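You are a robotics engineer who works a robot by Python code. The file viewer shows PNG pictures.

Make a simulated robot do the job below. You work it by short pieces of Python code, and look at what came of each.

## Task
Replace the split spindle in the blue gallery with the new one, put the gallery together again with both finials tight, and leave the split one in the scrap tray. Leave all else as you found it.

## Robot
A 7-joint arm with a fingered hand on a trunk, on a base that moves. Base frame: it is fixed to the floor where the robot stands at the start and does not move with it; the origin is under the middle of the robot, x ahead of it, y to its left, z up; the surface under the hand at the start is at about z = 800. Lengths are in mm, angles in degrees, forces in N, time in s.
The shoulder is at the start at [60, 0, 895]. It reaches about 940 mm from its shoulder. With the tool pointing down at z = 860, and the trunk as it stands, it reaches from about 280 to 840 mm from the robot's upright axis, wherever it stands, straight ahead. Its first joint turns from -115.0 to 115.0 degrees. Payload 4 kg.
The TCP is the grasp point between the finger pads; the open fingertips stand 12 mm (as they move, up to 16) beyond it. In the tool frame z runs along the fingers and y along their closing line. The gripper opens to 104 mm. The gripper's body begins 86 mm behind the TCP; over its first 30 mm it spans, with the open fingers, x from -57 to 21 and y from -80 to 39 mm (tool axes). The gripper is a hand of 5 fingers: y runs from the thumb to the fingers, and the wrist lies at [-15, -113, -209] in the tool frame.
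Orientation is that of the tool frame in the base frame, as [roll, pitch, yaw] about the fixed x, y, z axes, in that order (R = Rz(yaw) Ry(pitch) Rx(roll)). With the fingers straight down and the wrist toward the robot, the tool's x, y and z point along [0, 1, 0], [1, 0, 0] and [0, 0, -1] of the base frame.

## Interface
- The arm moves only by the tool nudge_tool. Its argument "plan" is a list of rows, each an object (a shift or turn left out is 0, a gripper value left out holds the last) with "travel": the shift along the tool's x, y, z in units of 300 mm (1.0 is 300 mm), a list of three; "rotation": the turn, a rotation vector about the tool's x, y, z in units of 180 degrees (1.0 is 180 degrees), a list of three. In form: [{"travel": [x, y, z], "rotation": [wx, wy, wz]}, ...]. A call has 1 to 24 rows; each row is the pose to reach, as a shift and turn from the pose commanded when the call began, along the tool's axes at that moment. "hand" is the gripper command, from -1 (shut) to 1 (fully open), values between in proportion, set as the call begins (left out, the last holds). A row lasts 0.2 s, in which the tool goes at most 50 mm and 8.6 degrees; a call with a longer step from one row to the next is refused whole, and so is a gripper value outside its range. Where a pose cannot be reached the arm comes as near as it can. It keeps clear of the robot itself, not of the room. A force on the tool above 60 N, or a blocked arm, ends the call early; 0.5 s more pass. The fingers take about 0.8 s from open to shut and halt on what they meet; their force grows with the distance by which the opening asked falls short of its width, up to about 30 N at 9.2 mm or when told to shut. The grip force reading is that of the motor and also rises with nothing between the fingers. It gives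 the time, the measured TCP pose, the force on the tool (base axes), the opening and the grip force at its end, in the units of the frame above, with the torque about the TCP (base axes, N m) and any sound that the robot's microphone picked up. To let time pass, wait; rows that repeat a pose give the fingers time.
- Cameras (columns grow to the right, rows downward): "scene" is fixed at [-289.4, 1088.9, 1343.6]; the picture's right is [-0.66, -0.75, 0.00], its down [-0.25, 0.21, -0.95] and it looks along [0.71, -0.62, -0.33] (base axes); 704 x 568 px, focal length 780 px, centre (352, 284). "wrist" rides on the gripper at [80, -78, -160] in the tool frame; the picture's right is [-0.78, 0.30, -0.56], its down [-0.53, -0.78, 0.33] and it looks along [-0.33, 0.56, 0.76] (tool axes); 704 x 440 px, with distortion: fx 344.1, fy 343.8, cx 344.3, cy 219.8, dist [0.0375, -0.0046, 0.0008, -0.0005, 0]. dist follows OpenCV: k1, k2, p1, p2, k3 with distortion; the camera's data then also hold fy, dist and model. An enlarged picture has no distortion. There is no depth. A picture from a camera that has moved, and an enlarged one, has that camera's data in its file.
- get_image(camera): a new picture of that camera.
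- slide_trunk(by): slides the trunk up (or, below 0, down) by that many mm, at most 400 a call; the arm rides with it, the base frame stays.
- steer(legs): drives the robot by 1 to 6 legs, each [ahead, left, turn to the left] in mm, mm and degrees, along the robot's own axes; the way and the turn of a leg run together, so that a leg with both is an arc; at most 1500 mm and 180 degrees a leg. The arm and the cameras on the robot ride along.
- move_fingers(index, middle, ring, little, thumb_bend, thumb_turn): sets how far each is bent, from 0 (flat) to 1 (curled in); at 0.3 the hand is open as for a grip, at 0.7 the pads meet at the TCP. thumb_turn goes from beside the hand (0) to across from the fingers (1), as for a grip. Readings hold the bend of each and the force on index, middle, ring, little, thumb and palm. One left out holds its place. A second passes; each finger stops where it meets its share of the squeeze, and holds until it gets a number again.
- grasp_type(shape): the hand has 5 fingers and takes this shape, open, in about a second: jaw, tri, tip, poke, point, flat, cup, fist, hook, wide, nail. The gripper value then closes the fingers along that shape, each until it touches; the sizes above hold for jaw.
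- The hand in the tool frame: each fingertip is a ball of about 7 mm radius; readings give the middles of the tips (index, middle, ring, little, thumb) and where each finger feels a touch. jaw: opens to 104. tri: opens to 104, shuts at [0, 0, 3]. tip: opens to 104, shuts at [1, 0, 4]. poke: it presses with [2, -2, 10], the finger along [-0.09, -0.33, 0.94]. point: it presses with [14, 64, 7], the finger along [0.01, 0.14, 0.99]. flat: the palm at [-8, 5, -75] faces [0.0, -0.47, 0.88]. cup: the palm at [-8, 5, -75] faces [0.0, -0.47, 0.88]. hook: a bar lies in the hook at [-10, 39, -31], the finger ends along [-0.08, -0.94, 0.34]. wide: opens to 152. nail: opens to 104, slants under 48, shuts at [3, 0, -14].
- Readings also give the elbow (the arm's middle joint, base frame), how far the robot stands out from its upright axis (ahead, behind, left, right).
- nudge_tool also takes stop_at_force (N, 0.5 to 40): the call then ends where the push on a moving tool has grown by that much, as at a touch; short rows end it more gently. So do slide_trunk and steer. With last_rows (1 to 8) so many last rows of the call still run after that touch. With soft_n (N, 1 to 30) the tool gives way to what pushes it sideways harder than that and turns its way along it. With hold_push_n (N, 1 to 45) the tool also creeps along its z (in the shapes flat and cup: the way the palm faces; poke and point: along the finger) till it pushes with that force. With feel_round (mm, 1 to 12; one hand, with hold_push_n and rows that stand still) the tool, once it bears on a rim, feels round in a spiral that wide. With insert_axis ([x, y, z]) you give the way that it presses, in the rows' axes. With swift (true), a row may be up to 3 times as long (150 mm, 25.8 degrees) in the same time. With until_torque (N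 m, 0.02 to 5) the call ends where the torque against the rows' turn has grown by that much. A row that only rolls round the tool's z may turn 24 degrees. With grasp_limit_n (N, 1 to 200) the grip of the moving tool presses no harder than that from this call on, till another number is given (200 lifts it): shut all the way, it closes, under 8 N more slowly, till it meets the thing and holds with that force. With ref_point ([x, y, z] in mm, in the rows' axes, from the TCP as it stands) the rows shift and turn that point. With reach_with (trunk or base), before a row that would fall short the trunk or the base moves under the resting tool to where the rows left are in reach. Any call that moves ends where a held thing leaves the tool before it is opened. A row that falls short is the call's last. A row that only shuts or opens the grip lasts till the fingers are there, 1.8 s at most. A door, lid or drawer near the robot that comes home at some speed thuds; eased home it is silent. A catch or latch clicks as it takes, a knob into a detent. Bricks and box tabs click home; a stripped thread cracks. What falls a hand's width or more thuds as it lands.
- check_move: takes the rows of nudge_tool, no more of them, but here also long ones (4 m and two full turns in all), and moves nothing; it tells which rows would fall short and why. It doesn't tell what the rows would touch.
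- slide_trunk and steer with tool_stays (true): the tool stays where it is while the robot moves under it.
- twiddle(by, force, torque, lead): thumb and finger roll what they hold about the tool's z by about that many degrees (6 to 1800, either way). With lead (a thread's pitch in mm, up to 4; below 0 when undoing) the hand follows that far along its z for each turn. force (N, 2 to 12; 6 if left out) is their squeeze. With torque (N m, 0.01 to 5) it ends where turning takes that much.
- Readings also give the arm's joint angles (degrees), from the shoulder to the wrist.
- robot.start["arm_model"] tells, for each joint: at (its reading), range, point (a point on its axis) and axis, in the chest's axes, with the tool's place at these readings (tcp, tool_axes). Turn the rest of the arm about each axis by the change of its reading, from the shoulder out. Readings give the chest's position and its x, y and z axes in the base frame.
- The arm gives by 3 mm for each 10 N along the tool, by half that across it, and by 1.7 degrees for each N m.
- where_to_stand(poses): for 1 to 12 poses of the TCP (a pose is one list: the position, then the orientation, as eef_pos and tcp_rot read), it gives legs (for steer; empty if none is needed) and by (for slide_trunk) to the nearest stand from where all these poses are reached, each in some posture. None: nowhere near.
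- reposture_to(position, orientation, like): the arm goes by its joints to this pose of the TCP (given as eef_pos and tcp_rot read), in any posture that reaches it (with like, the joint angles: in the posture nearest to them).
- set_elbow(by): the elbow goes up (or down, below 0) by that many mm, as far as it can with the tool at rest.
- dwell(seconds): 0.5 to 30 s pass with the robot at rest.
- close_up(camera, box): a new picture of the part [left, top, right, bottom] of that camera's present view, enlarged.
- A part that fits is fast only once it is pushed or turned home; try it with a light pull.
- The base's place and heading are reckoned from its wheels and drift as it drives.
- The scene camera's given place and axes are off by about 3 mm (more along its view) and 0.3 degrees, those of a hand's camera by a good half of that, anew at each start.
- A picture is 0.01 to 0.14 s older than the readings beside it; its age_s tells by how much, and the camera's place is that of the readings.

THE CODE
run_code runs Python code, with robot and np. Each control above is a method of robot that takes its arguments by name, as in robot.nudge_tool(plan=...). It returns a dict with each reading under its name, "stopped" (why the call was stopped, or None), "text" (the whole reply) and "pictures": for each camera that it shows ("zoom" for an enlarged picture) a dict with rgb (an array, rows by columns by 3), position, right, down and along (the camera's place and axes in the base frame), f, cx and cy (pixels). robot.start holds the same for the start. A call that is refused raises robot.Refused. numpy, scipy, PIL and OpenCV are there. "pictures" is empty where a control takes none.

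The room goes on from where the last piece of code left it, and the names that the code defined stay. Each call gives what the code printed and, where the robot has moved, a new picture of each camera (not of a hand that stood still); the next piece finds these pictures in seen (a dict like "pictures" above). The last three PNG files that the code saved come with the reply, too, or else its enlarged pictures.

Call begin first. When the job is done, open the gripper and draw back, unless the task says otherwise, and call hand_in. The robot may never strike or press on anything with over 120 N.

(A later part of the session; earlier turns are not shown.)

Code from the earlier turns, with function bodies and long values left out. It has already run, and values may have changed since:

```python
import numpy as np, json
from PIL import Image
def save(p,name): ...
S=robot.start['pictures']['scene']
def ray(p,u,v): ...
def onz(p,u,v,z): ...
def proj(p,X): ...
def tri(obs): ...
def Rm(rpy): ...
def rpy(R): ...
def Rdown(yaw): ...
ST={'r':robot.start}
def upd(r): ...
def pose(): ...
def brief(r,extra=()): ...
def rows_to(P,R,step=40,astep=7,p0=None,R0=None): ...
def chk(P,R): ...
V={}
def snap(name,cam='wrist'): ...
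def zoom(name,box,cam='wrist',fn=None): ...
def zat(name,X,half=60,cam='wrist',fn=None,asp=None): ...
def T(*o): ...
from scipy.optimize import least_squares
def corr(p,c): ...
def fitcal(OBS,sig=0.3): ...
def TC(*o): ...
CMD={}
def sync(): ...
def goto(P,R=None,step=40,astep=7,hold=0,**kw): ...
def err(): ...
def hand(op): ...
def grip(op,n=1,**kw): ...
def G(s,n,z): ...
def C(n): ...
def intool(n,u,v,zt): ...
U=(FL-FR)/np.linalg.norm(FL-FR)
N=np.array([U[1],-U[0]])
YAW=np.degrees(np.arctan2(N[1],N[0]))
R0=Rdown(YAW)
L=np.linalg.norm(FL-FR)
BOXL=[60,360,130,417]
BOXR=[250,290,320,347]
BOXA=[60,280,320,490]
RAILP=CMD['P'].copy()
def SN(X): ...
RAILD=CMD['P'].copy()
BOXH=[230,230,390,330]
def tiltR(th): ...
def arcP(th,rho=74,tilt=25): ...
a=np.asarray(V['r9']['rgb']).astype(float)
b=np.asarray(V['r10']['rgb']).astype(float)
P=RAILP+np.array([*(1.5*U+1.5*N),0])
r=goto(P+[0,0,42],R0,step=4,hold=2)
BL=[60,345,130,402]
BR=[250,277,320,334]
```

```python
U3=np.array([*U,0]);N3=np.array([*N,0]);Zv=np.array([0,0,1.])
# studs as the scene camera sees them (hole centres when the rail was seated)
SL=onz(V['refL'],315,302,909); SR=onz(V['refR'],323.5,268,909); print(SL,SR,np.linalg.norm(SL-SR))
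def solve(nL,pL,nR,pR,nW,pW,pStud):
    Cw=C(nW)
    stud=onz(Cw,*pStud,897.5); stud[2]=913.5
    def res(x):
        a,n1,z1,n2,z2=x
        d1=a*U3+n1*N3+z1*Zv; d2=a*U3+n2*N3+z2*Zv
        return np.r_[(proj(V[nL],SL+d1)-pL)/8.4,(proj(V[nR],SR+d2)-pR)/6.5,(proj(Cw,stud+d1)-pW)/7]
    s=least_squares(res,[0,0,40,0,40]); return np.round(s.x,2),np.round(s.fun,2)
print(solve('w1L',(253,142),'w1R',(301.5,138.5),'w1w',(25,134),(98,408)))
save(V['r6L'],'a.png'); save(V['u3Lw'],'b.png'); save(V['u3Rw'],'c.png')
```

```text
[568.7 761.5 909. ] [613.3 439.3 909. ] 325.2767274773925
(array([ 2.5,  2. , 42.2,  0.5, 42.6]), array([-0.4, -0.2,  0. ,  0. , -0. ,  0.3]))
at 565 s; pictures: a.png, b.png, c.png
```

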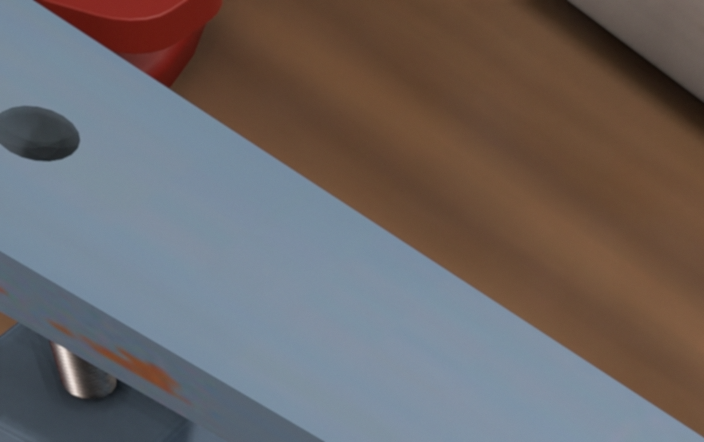

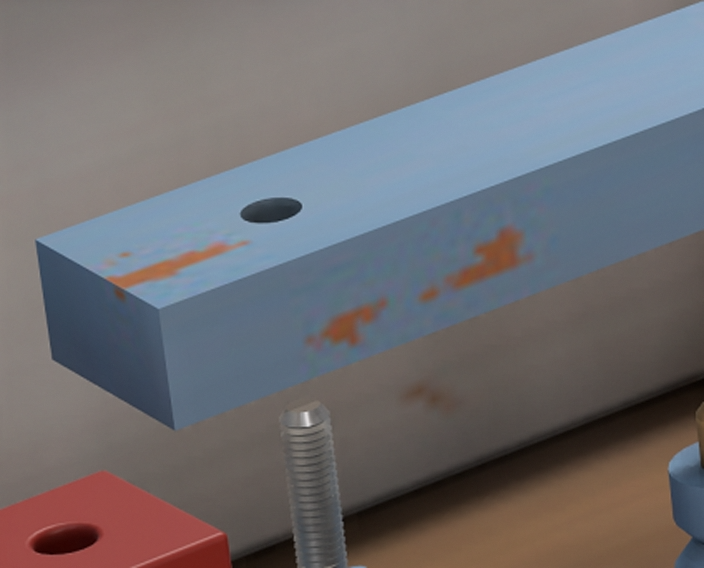

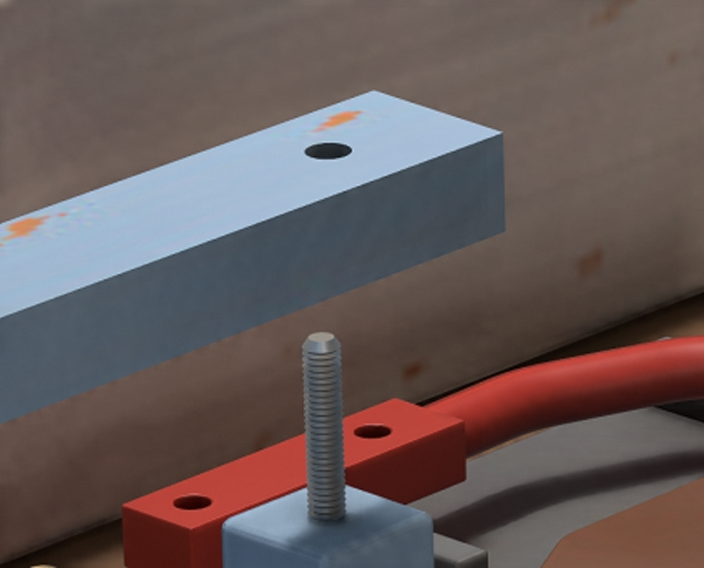

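```python
print(solve('u3Lw',(271,210),'u3Rw',(328,151),'r6L',(38,133),(91,386)))
YR=YAW+0.26
P=CMD['P']-2.5*U3-1.25*N3-9*Zv
r=goto(P,Rdown(YR),step=2,hold=3); print(err())
zoom('w2L',BL,'scene','a.png'); zoom('w2R',BR,'scene','b.png'); zoom('w2w',[0,55,200,180],fn='c.png'); snap('w2')
```

```text
(array([ 0.4,  2. , 39.1, -3.2, 44.1]), array([-0.4, -0.3,  0. ,  0. , -0. ,  0.4]))
(array([ 0.5, -1.3,  0.2]), array([ 0. , -0.2,  0.3]))
at 567 s; pictures: scene, wrist, a.png, b.png, c.png
```

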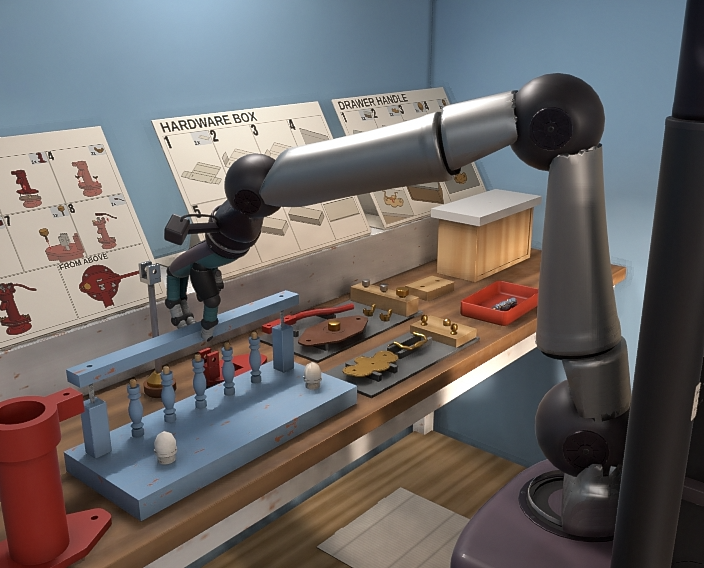

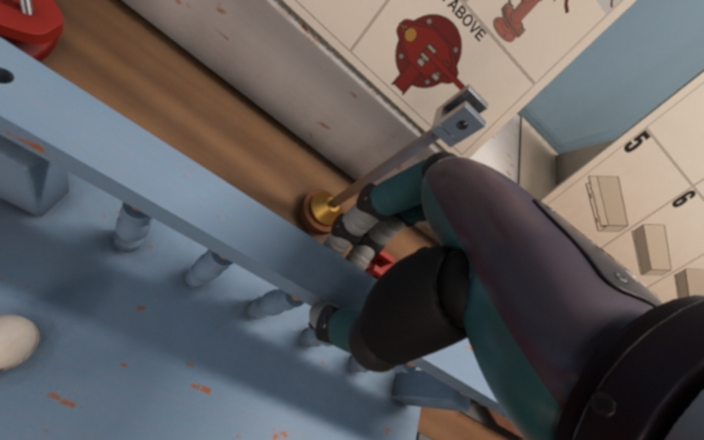

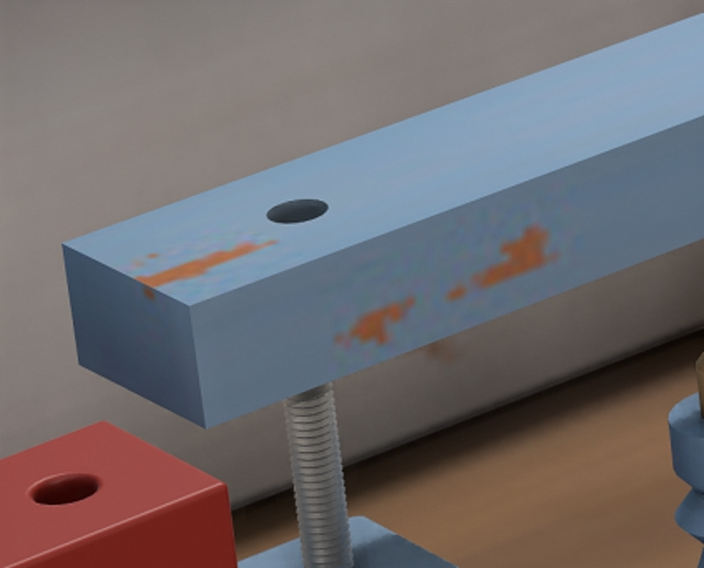

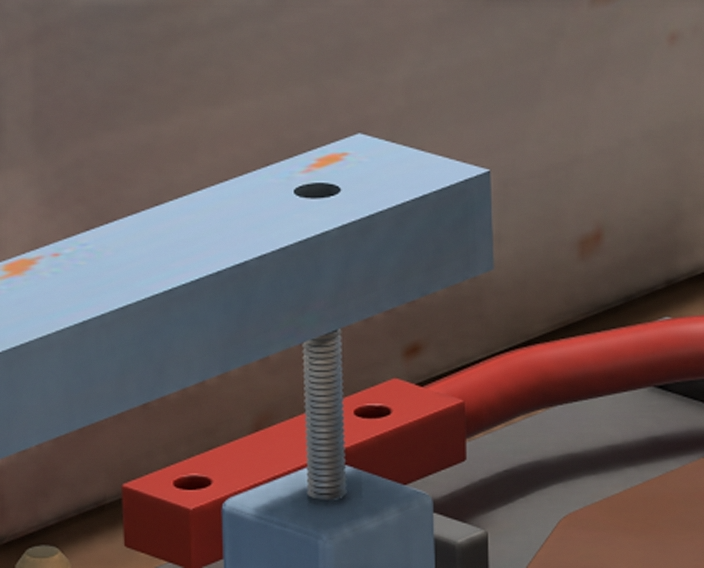

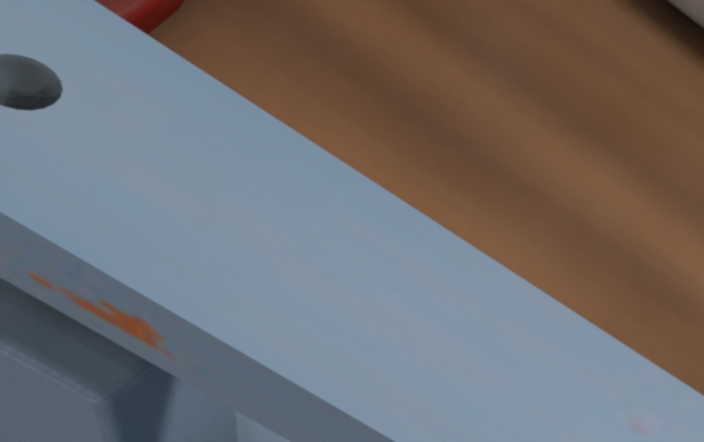

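```python
YR=YAW+0.05
P=CMD['P']+0.8*U3-1.5*Zv
r=goto(P,Rdown(YR),step=2,hold=3); print(err())
zoom('w3L',BL,'scene'); zoom('w3R',BR,'scene')
def darkc(n,u,v,w=45,h=22):
    g=np.asarray(V[n]['rgb']).astype(float).mean(2)[v-h:v+h,u-w:u+w]
    m=g<(np.median(g)*0.62); ys,xs=np.nonzero(m); return (xs.min()+xs.max())/2+u-w+0.5,(ys.min()+ys.max())/2+v-h+0.5
hl=darkc('w3L',290,222); hr=darkc('w3R',317,198,35,16); print(hl,hr)
print('left off mm',(hl[0]-(303-0.117*(356-hl[1])))/8.4,'right off',(hr[0]-(321-0.028*(317-hr[1])))/6.5)
save(V['w3L'],'a.png'); save(V['w3R'],'b.png')
```

```text
(array([-0.1, -1. ,  1.2]), array([ 0. , -0.2,  0.6]))
(np.float64(293.5), np.float64(223.5)) (np.float64(313.5), np.float64(200.0))
left off mm 0.714583333333333 right off -0.6498461538461522
at 568 s; pictures: scene, wrist, a.png, b.png
```

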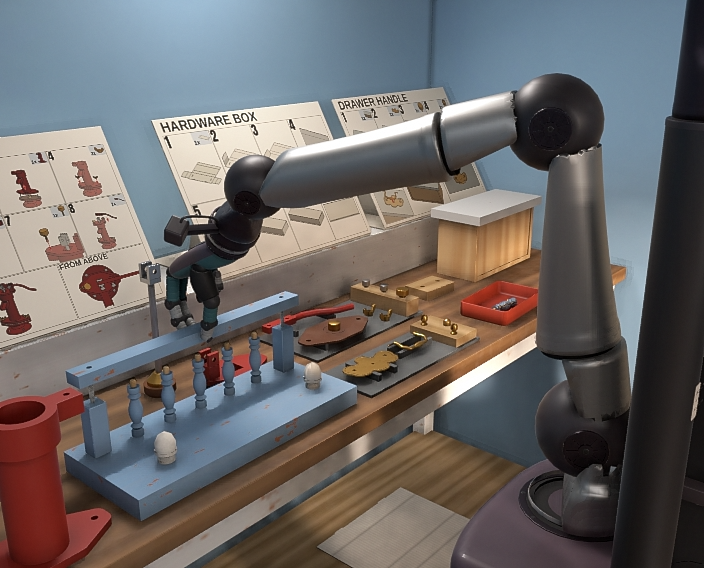

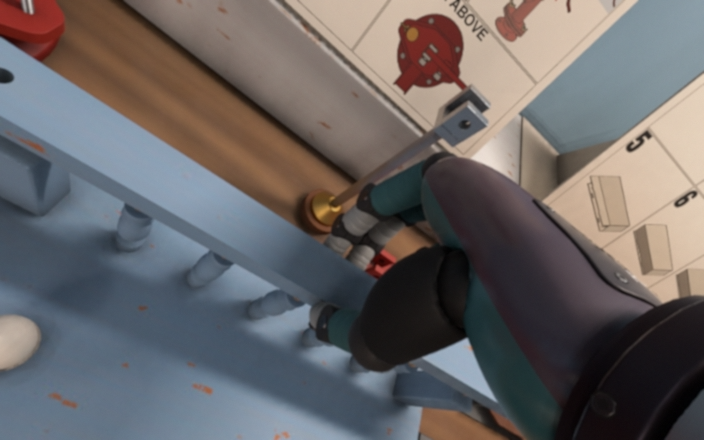

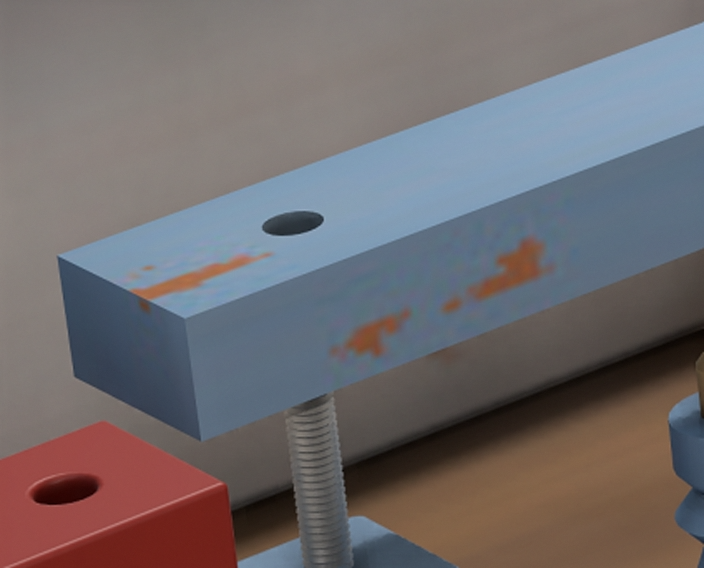

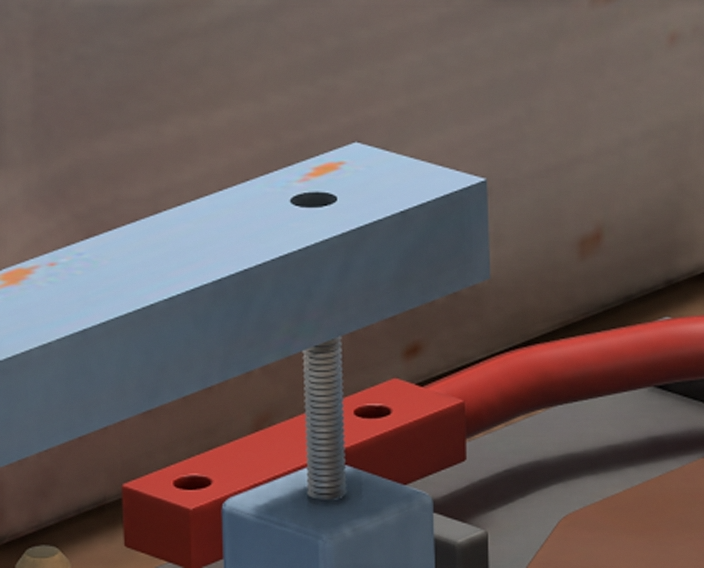

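```python
def meas(tag):
    zoom(tag+'L',BL,'scene'); zoom(tag+'R',BR,'scene')
    hl=darkc(tag+'L',290,224); hr=darkc(tag+'R',317,200,35,16)
    l=(hl[0]-(303-0.117*(356-hl[1])))/8.4; rr=(hr[0]-(321-0.028*(317-hr[1])))/6.5
    print(hl,hr,'left',round(l,2),'right',round(rr,2),ST['r']['tcp_rot']); return l,rr
for k in range(4):
    YR-=0.25
    r=goto(CMD['P'],Rdown(YR),hold=2)
    l,rr=meas('w4')
    if l-rr<0.45: break
save(V['w4L'],'a.png'); save(V['w4R'],'b.png')
```

```text
(np.float64(280.5), np.float64(223.0)) (np.float64(315.5), np.float64(203.5)) left -0.83 right -0.36 [180.0, 0.1, 98.0]
at 568 s; pictures: scene, wrist, a.png, b.png
```

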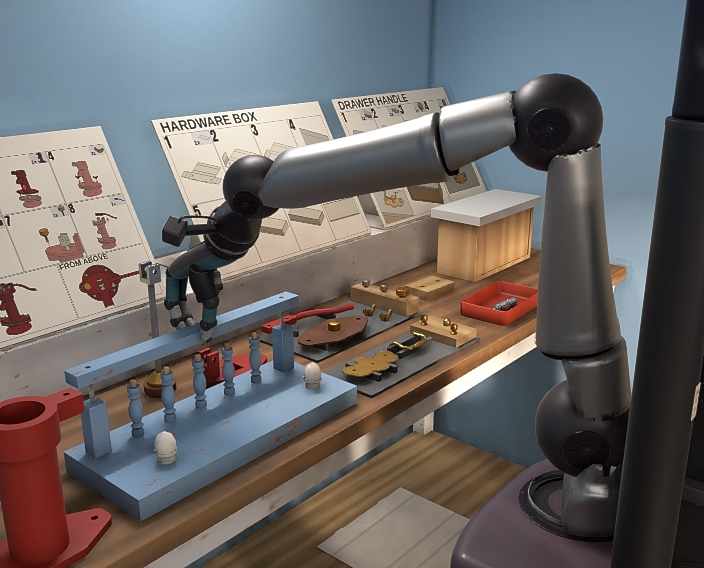

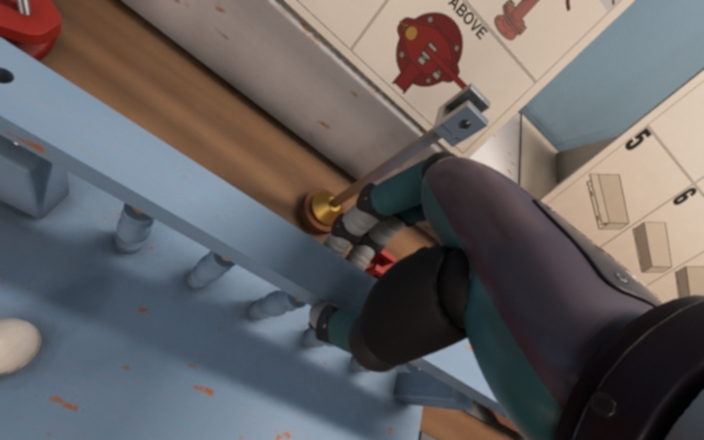

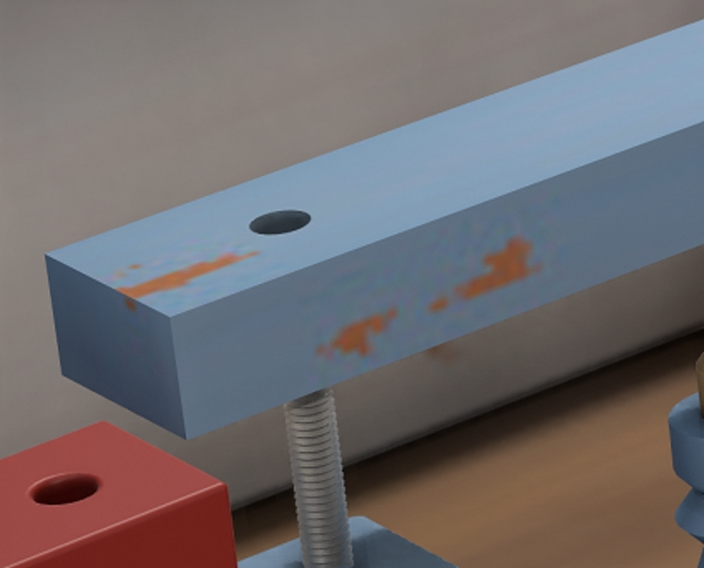

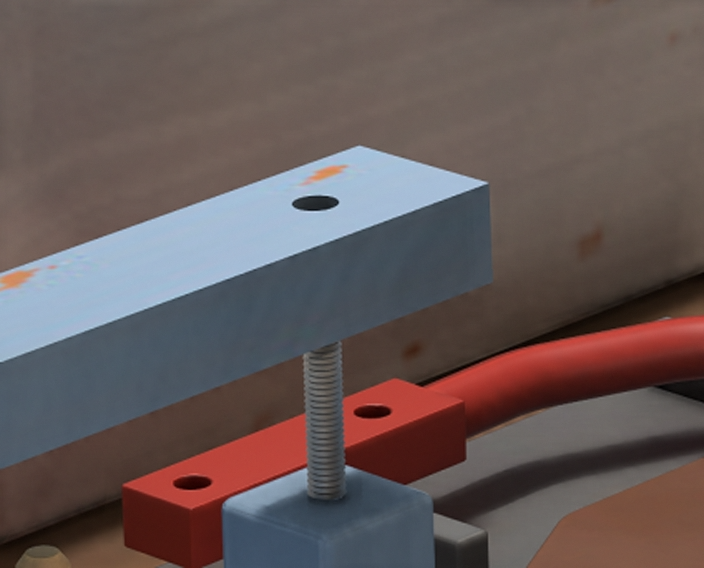

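```python
P=CMD['P']-0.5*U3
r=goto(P,Rdown(YR),hold=1); meas('w5')
r=goto(P-9*Zv,Rdown(YR),step=0.6,stop_at_force=3); brief(r,['finger forces'])
r=upd(robot.dwell(seconds=0.6)); brief(r,['mean force'])
zoom('w6L',BL,'scene','a.png'); zoom('w6R',BR,'scene','b.png'); zoom('w6w',[0,40,200,165],fn='c.png')
```

```text
(np.float64(281.0), np.float64(223.5)) (np.float64(315.5), np.float64(202.5)) left -0.77 right -0.35 [180.0, 0.1, 98.0]
{'time': 572.3, 'stopped': None, 'eef_pos': [588.8, 593.4, 934.2], 'tcp_rot': [180.0, 0.1, 98.0], 'ft_force': [-0.5, 0.7, -1.0], 'ft_torque': [-0.01, 0.01, 0.03], 'opening': 19.5, 'gripper_force': 19.8, 'finger forces': [9.7, 10.0, 0.0, 0.0, 19.8, 0.1]}
{'time': 572.9, 'stopped': None, 'eef_pos': [588.7, 593.2, 934.1], 'tcp_rot': [180.0, 0.1, 98.0], 'ft_force': [0.2, -0.2, -1.6], 'ft_torque': [0.01, -0.03, -0.03], 'opening': 19.5, 'gripper_force': 19.8, 'mean force': [-0.36, 0.24, -0.89]}
at 573 s; pictures: scene, wrist, a.png, b.png, c.png
```

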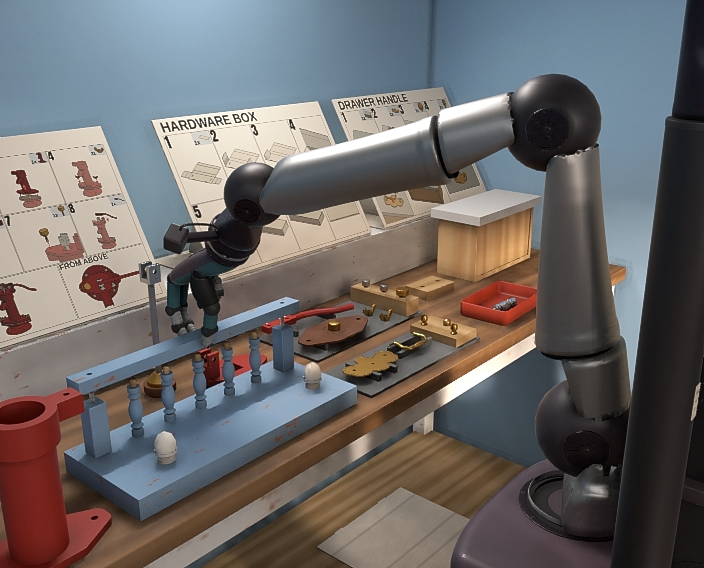

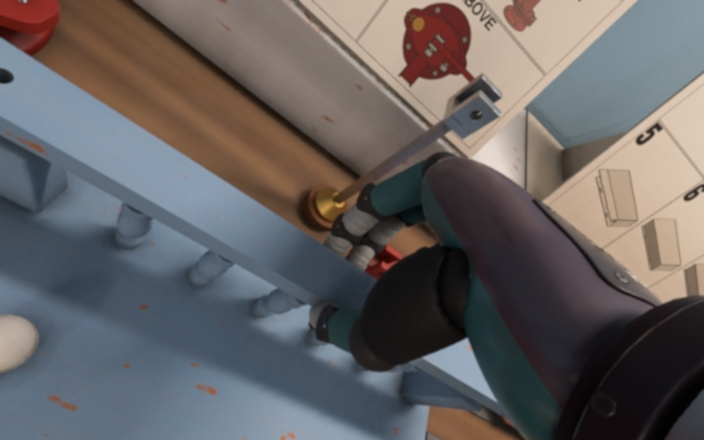

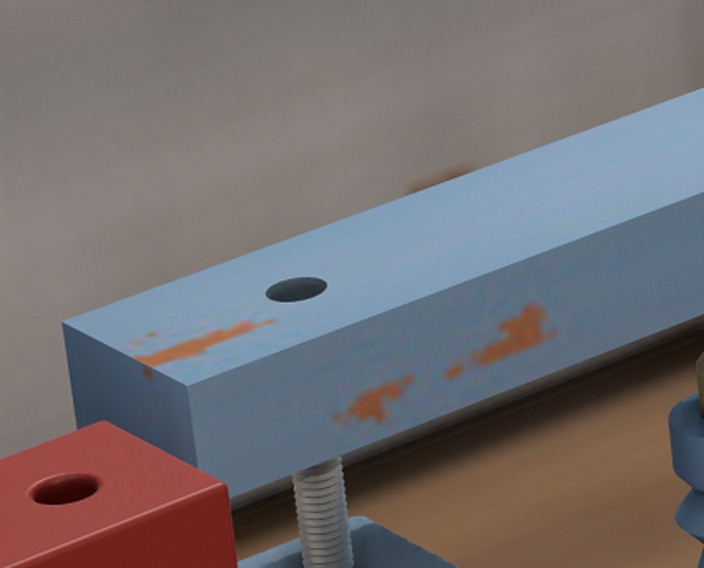

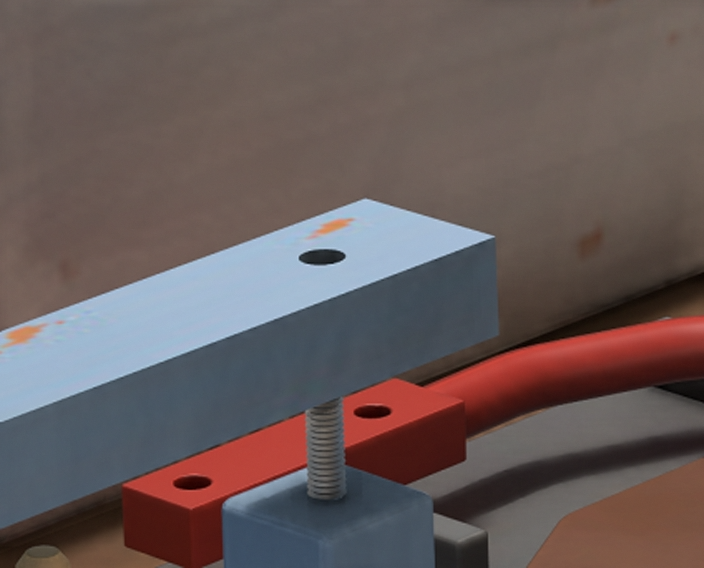

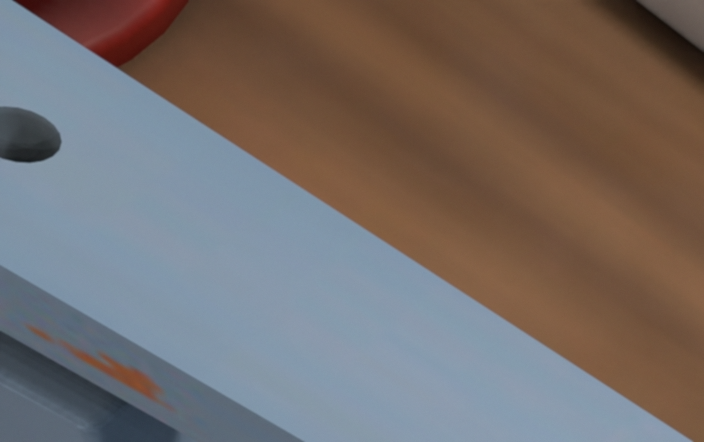

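```python
P=CMD['P'].copy()
r=goto([P[0],P[1],922],Rdown(YR),step=0.8,stop_at_force=3); brief(r,['finger forces'])
zoom('w7A',BOXA,'scene')
if not r['stopped']:
    r=goto([P[0],P[1],907],Rdown(YR),step=0.7,stop_at_force=4); brief(r,['finger forces'])
r=upd(robot.dwell(seconds=0.6)); brief(r,['mean force'])
zoom('w8L',BOXL,'scene','a.png'); zoom('w8R',BOXR,'scene','b.png'); zoom('w8A',BOXA,'scene','c.png')
```

```text
{'time': 576.0, 'stopped': None, 'eef_pos': [589.9, 593.6, 922.3], 'tcp_rot': [180.0, 0.1, 98.0], 'ft_force': [-0.3, -2.4, -0.5], 'ft_torque': [-0.01, 0.0, -0.01], 'opening': 19.1, 'gripper_force': 20.3, 'finger forces': [9.5, 9.9, 0.0, 0.0, 19.4, 0.1]}
STOP stopped in row 21: the force on the tool changed by as much as was asked; the commanded pose now lies on the row's line, as far along as the tool got
{'time': 580.6, 'stopped': "stopped in row 21: the force on the tool changed by as much as was asked; the commanded pose now lies on the row's line, as far along as the tool got", 'eef_pos': [590.1, 593.4, 910.7], 'tcp_rot': [179.9, 0.1, 98.0], 'ft_force': [0.1, -0.8, 1.2], 'ft_torque': [0.02, 0.02, 0.0], 'opening': 19.2, 'gripper_force': 20.3, 'finger forces': [10.1, 9.4, 0.0, 0.1, 19.9, 0.0]}
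{'time': 581.2, 'stopped': None, 'eef_pos': [590.1, 593.5, 910.7], 'tcp_rot': [179.9, 0.1, 98.0], 'ft_force': [-0.1, -2.1, -0.3], 'ft_torque': [0.03, 0.0, 0.03], 'opening': 19.2, 'gripper_force': 19.8, 'mean force': [-0.49, -1.62, 0.14]}
at 581 s; pictures: scene, wrist, a.png, b.png, c.png
```

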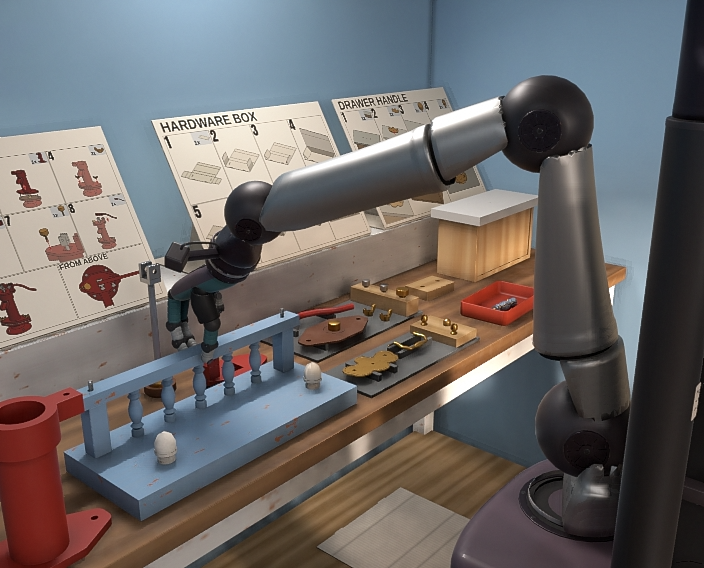

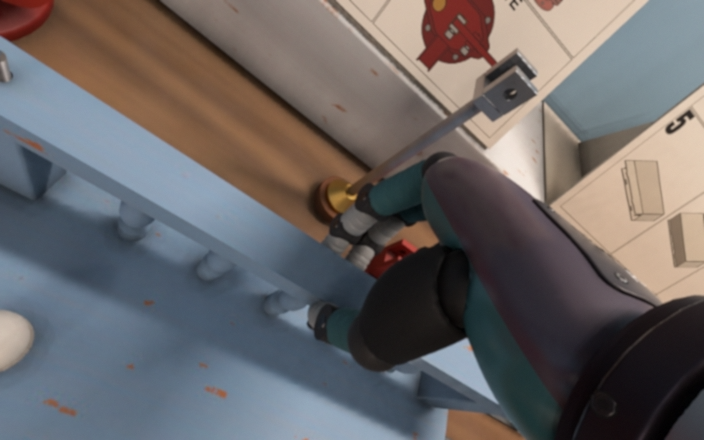

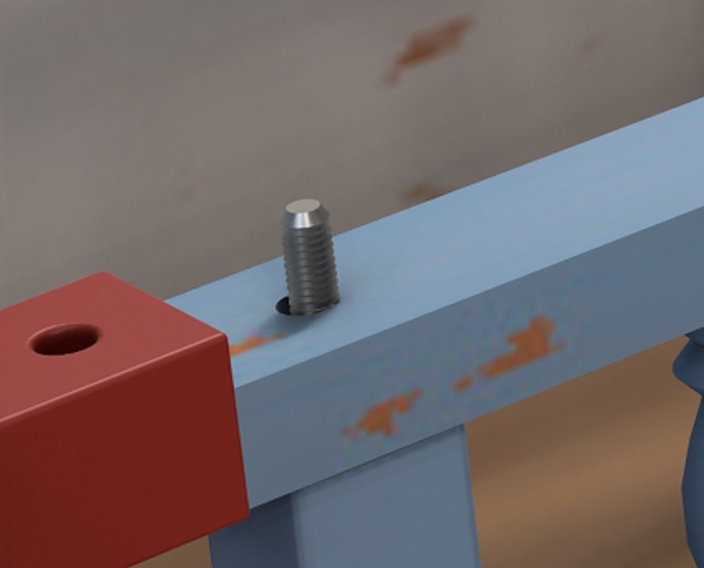

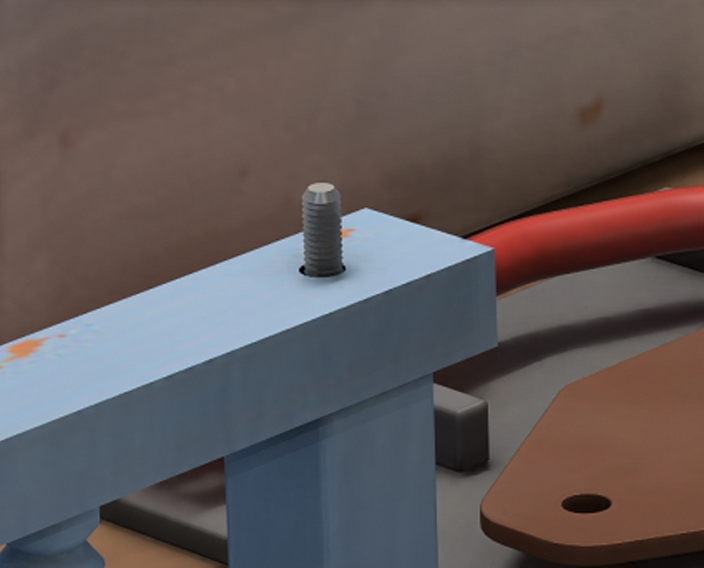

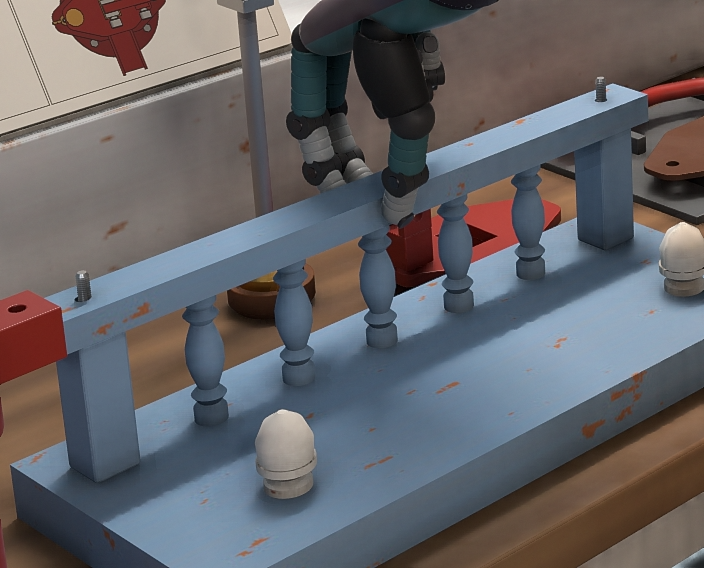

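```python
r=goto(CMD['P']-0.9*U3,Rdown(YR),hold=2); brief(r,['mean force'])
r=grip(0,2,grasp_limit_n=5)
r=grip(45,3)
r=goto(CMD['P']+35*Zv,R0,step=8)
r=goto(G(130,-60,1000),R0,step=25)
r=upd(robot.grasp_type(shape='tip'))
r=grip(38,3)
zoom('w9L',BOXL,'scene','a.png'); zoom('w9R',BOXR,'scene','b.png')
r=goto(G(18,-76,985),R0,step=25)
r=goto(G(18,-76,885),R0,step=12,hold=2); print(err())
zoom('fR1',BOXH,fn='c.png')
```

```text
{'time': 581.9, 'stopped': None, 'eef_pos': [589.7, 593.3, 910.8], 'tcp_rot': [-179.9, -0.3, 97.6], 'ft_force': [0.9, -0.1, -0.2], 'ft_torque': [-0.01, -0.04, 0.04], 'opening': 19.0, 'gripper_force': 19.6, 'mean force': [0.73, -0.36, -0.23]}
(array([-1.3, -0.5, -1.3]), array([ 0.3,  0.1, -0.3]))
at 595 s; pictures: scene, wrist, a.png, b.png, c.png
```

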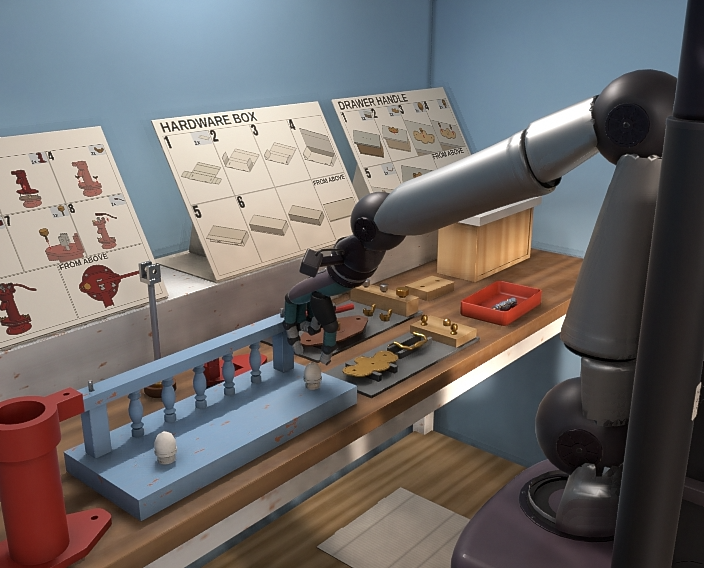

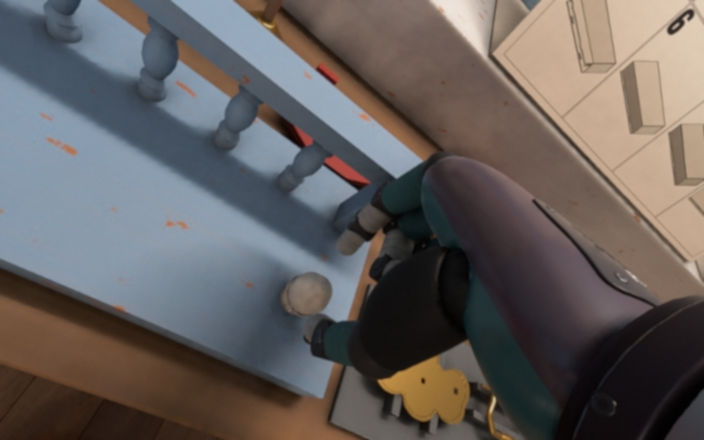

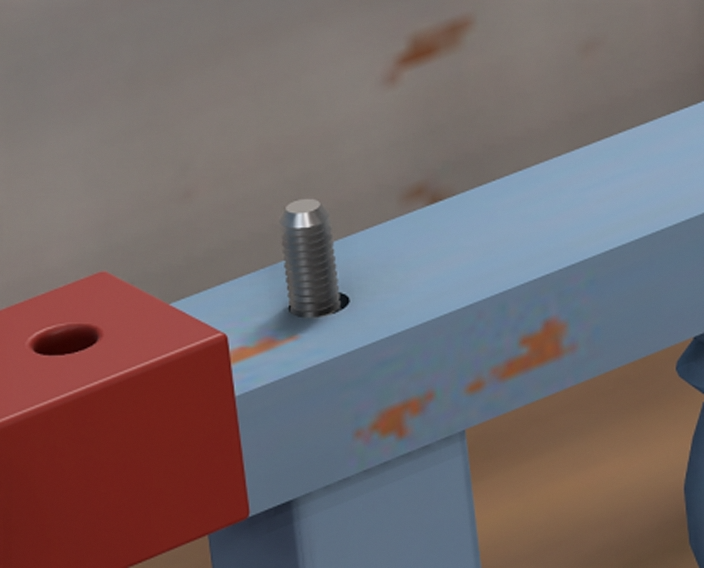

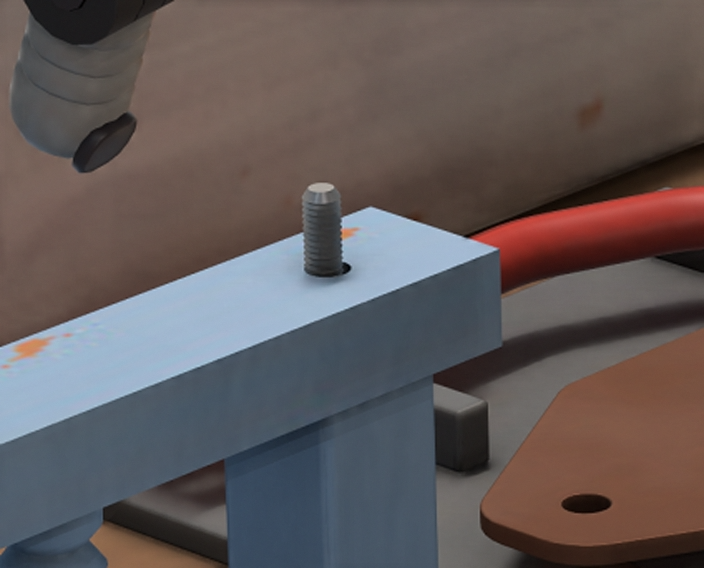

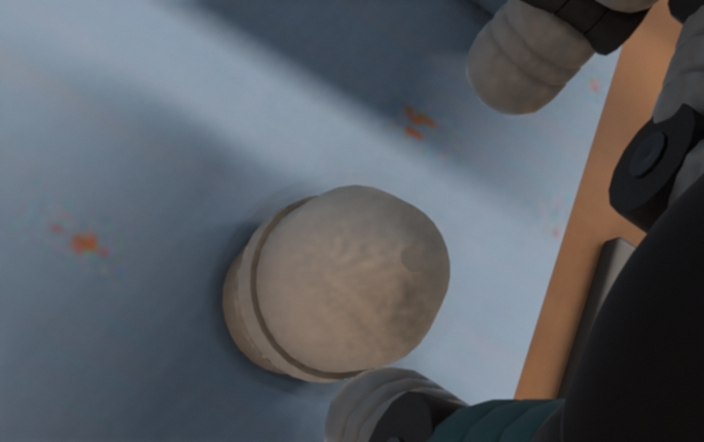

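```python
print('ref h1',intool('h1',385,200,969.5-952.5),'now',intool('fR1',415,259,883.7-867))
print('refs',intool('h2',452,167,-14),intool('hl3',463,168,-15.5),intool('hl8',431,173,-15.5))
d=intool('fR1',415,259,883.7-867)-intool('h1',385,200,969.5-952.5); d[2]=0
P=CMD['P']+R0@d; P[2]=852.3; print(d,SN(P))
r=goto([P[0],P[1],875],R0,step=5)
r=goto(P,R0,step=6,hold=2); print(err())
zoom('fR2',BOXH,fn='a.png'); zat('tfR2',G(17,-76,850),35,cam='scene',fn='b.png')
```

```text
ref h1 [-0.3 -0.4 17. ] now [-3.   1.1 16.7]
refs [ -0.5   2.7 -14. ] [  0.1   2.  -15.5] [ -1.3   0.4 -15.5]
[-2.6  1.5  0. ] [ 15.4 -74.5 852.3]
(array([-1.4, -0.8,  0.8]), array([ 0.3,  0.1, -0.3]))
at 597 s; pictures: scene, wrist, a.png, b.png
```

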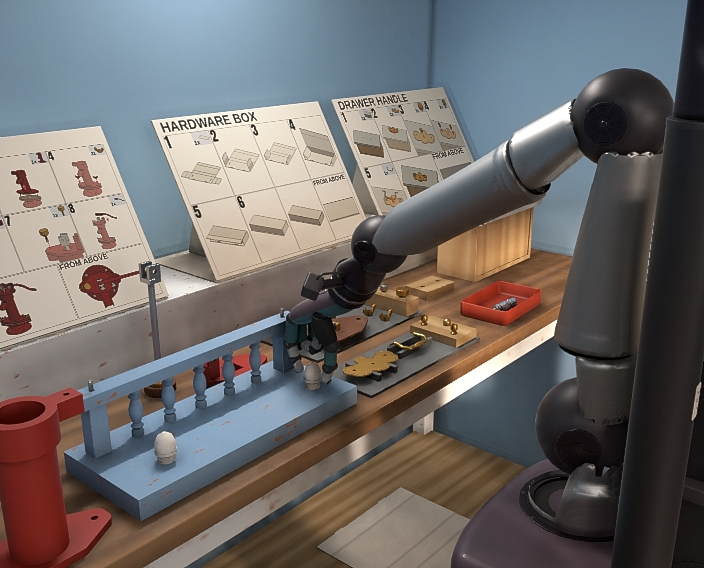

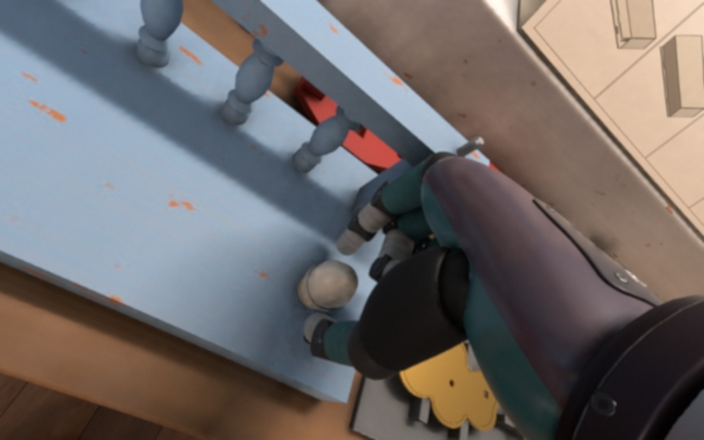

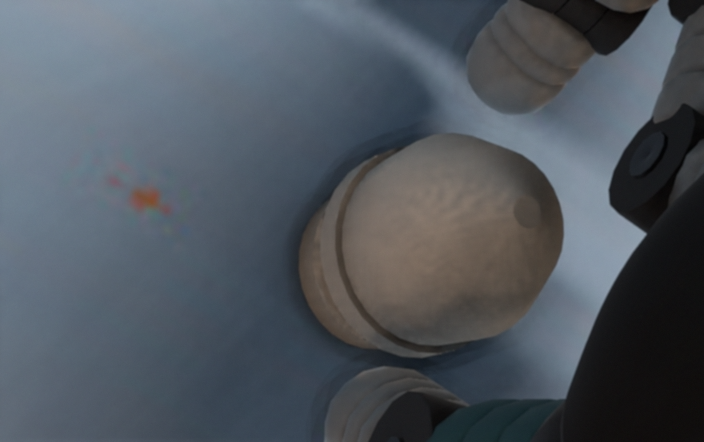

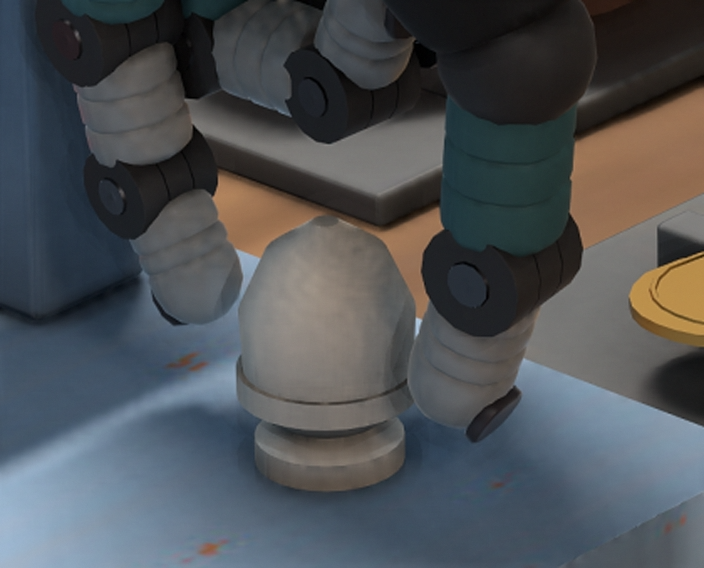

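```python
print(intool('fR2',527,212,-14.5))
P=CMD['P']-0.8*Zv
r=goto(P,R0,hold=1)
r=grip(0,3,grasp_limit_n=9); brief(r,['fingertips','finger forces','touch','mean force'])
zoom('fR3',BOXH)
r=goto(P+20*Zv,R0,step=4); brief(r,['finger forces'])
r=goto([P[0],P[1],985],R0,step=15)
r=goto(G(0,0,985),R0,step=15)
r=goto(G(0,0,958),R0,step=6,hold=2); brief(r,['finger forces']); print(err())
zoom('fR4',BOXH,fn='a.png'); zoom('tfR4',BR,'scene','b.png')
```

```text
[  0.5   1.  -14.5]
{'time': 599.6, 'stopped': None, 'eef_pos': [533.1, 437.7, 852.3], 'tcp_rot': [-179.9, -0.3, 97.5], 'ft_force': [-0.6, 0.5, 0.4], 'ft_torque': [-0.02, -0.02, 0.01], 'opening': 24.5, 'gripper_force': 8.8, 'fingertips': [[1.0, 17.8, 2.4], [-7.9, -3.6, -55.0], [-24.2, -7.3, -62.8], [-35.7, -7.6, -69.2], [-0.3, -18.5, 1.3]], 'finger forces': [7.8, 0.1, 0.0, 0.2, 7.5, 0.0], 'touch': [[2.2, 12.4, 2.7], None, None, None, [1.4, -12.2, 1.7]], 'mean force': [0.1, 0.17, 0.16]}
{'time': 601.1, 'stopped': None, 'eef_pos': [533.5, 438.7, 870.1], 'tcp_rot': [-179.9, -0.3, 97.5], 'ft_force': [-0.3, -0.6, 1.1], 'ft_torque': [-0.02, -0.01, -0.02], 'opening': 24.5, 'gripper_force': 9.3, 'finger forces': [7.7, 0.0, 0.1, 0.1, 7.6, 0.1]}
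{'time': 606.4, 'stopped': None, 'eef_pos': [610.3, 433.2, 957.2], 'tcp_rot': [-179.9, -0.3, 97.5], 'ft_force': [0.0, -0.5, 0.7], 'ft_torque': [-0.03, 0.0, -0.02], 'opening': 23.8, 'gripper_force': 8.4, 'finger forces': [7.7, 0.0, 0.1, 0.0, 7.7, 0.1]}
(array([ 0. , -0.2, -0.8]), array([ 0.3,  0.1, -0.3]))
at 606 s; pictures: scene, wrist, a.png, b.png
```

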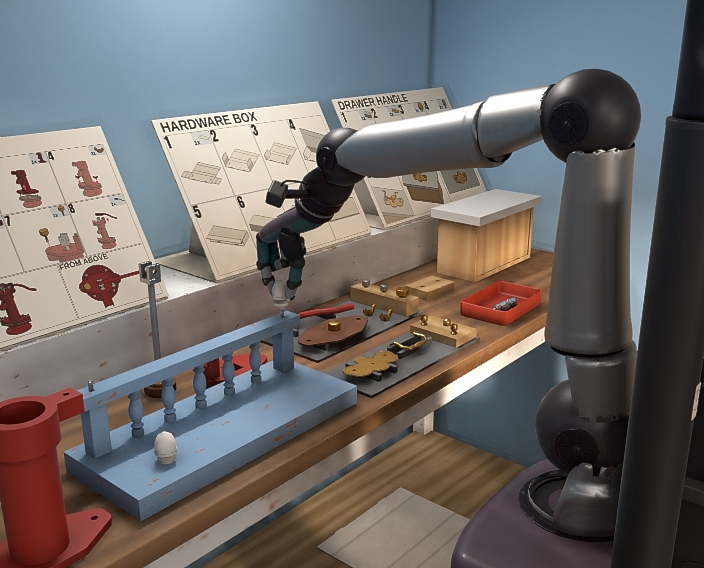

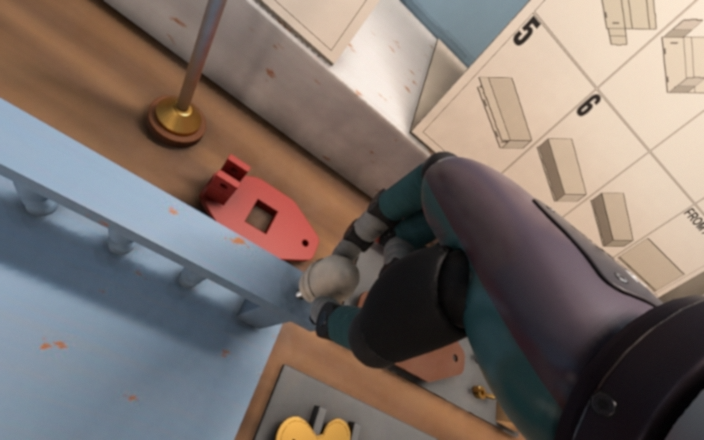

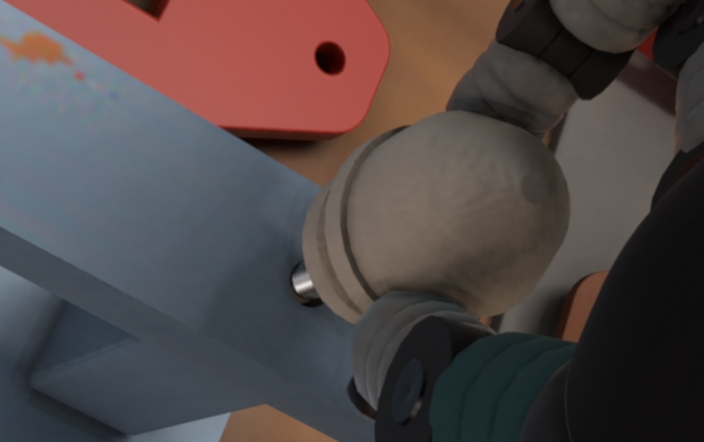

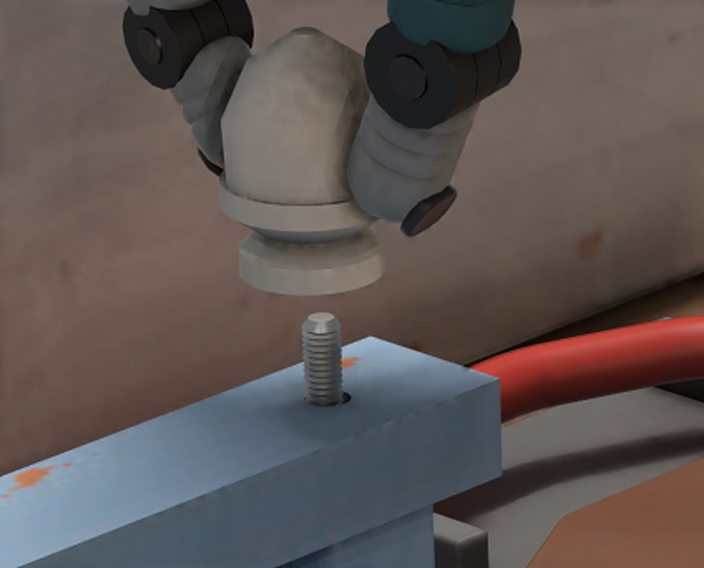

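```python
def fitc(n,pts,zt,rad):
    Q=np.array([intool(n,u,v,zt)[:2] for u,v in pts])
    s=least_squares(lambda c:np.linalg.norm(Q-c,axis=1)-rad,[0,0]); return s.x,np.round(s.fun,2)
im=Image.fromarray(V['fR4']['rgb']).crop((270,160,410,340)).resize((700,900),Image.LANCZOS); im.save('a.png')
c,e=fitc('fR4',[(303,235),(306,262),(318,292),(310,205),(340,316)],24,11.1); print(c,e)
st=intool('fR4',309,283,43.7); print(st)
d=R0@np.array([*(st[:2]-c),0]); print(d,d@S['right'])
```

```text
[0.  1.5] [-0.  -0.1 -0.   0.1  0.1]
[-0.7 -0.2 43.7]
[-1.5 -0.9 -0. ] 1.7239543603630696
at 606 s; pictures: a.png
```

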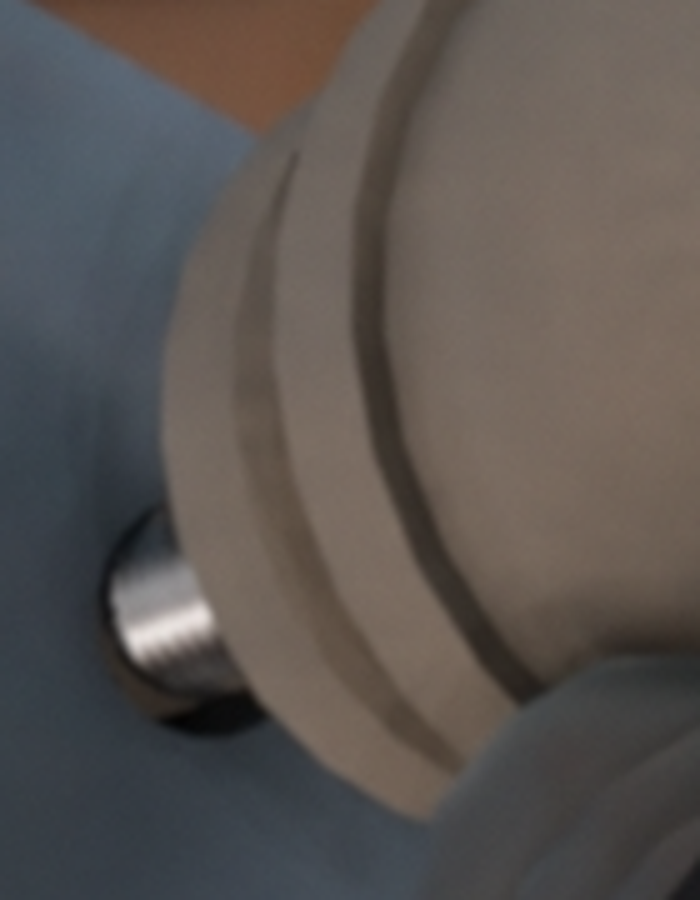

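```python
P=CMD['P']+np.array([-1.2,-0.65,-4])
r=goto(P,R0,step=2,hold=2); print(err())
zoom('tfR5',BR,'scene','a.png')
r=goto([P[0],P[1],938],R0,step=0.8,stop_at_force=2); brief(r,['finger forces','touch'])
r=upd(robot.dwell(seconds=0.6)); brief(r,['mean force'])
zoom('fR6',BOXH,fn='b.png'); zoom('tfR6',BR,'scene','c.png')
```

```text
(array([ 0.7, -0.6, -1.2]), array([ 0.3,  0.1, -0.3]))
STOP stopped in row 17: the force on the tool changed by as much as was asked; the commanded pose now lies on the row's line, as far along as the tool got
{'time': 611.5, 'stopped': "stopped in row 17: the force on the tool changed by as much as was asked; the commanded pose now lies on the row's line, as far along as the tool got", 'eef_pos': [608.9, 432.8, 941.5], 'tcp_rot': [-179.9, -0.3, 97.5], 'ft_force': [-0.5, 0.6, 0.2], 'ft_torque': [0.02, -0.01, 0.01], 'opening': 22.7, 'gripper_force': 9.3, 'finger forces': [7.6, 0.0, 0.0, 0.0, 7.5, 0.1], 'touch': [[1.3, 13.2, 2.7], None, None, None, [1.2, -11.7, 2.4]]}
{'time': 612.1, 'stopped': None, 'eef_pos': [608.9, 432.9, 941.6], 'tcp_rot': [-179.9, -0.3, 97.5], 'ft_force': [0.5, -0.4, -0.2], 'ft_torque': [0.0, -0.01, -0.03], 'opening': 22.7, 'gripper_force': 9.0, 'mean force': [0.14, -0.09, -0.68]}
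at 612 s; pictures: scene, wrist, a.png, b.png, c.png
```

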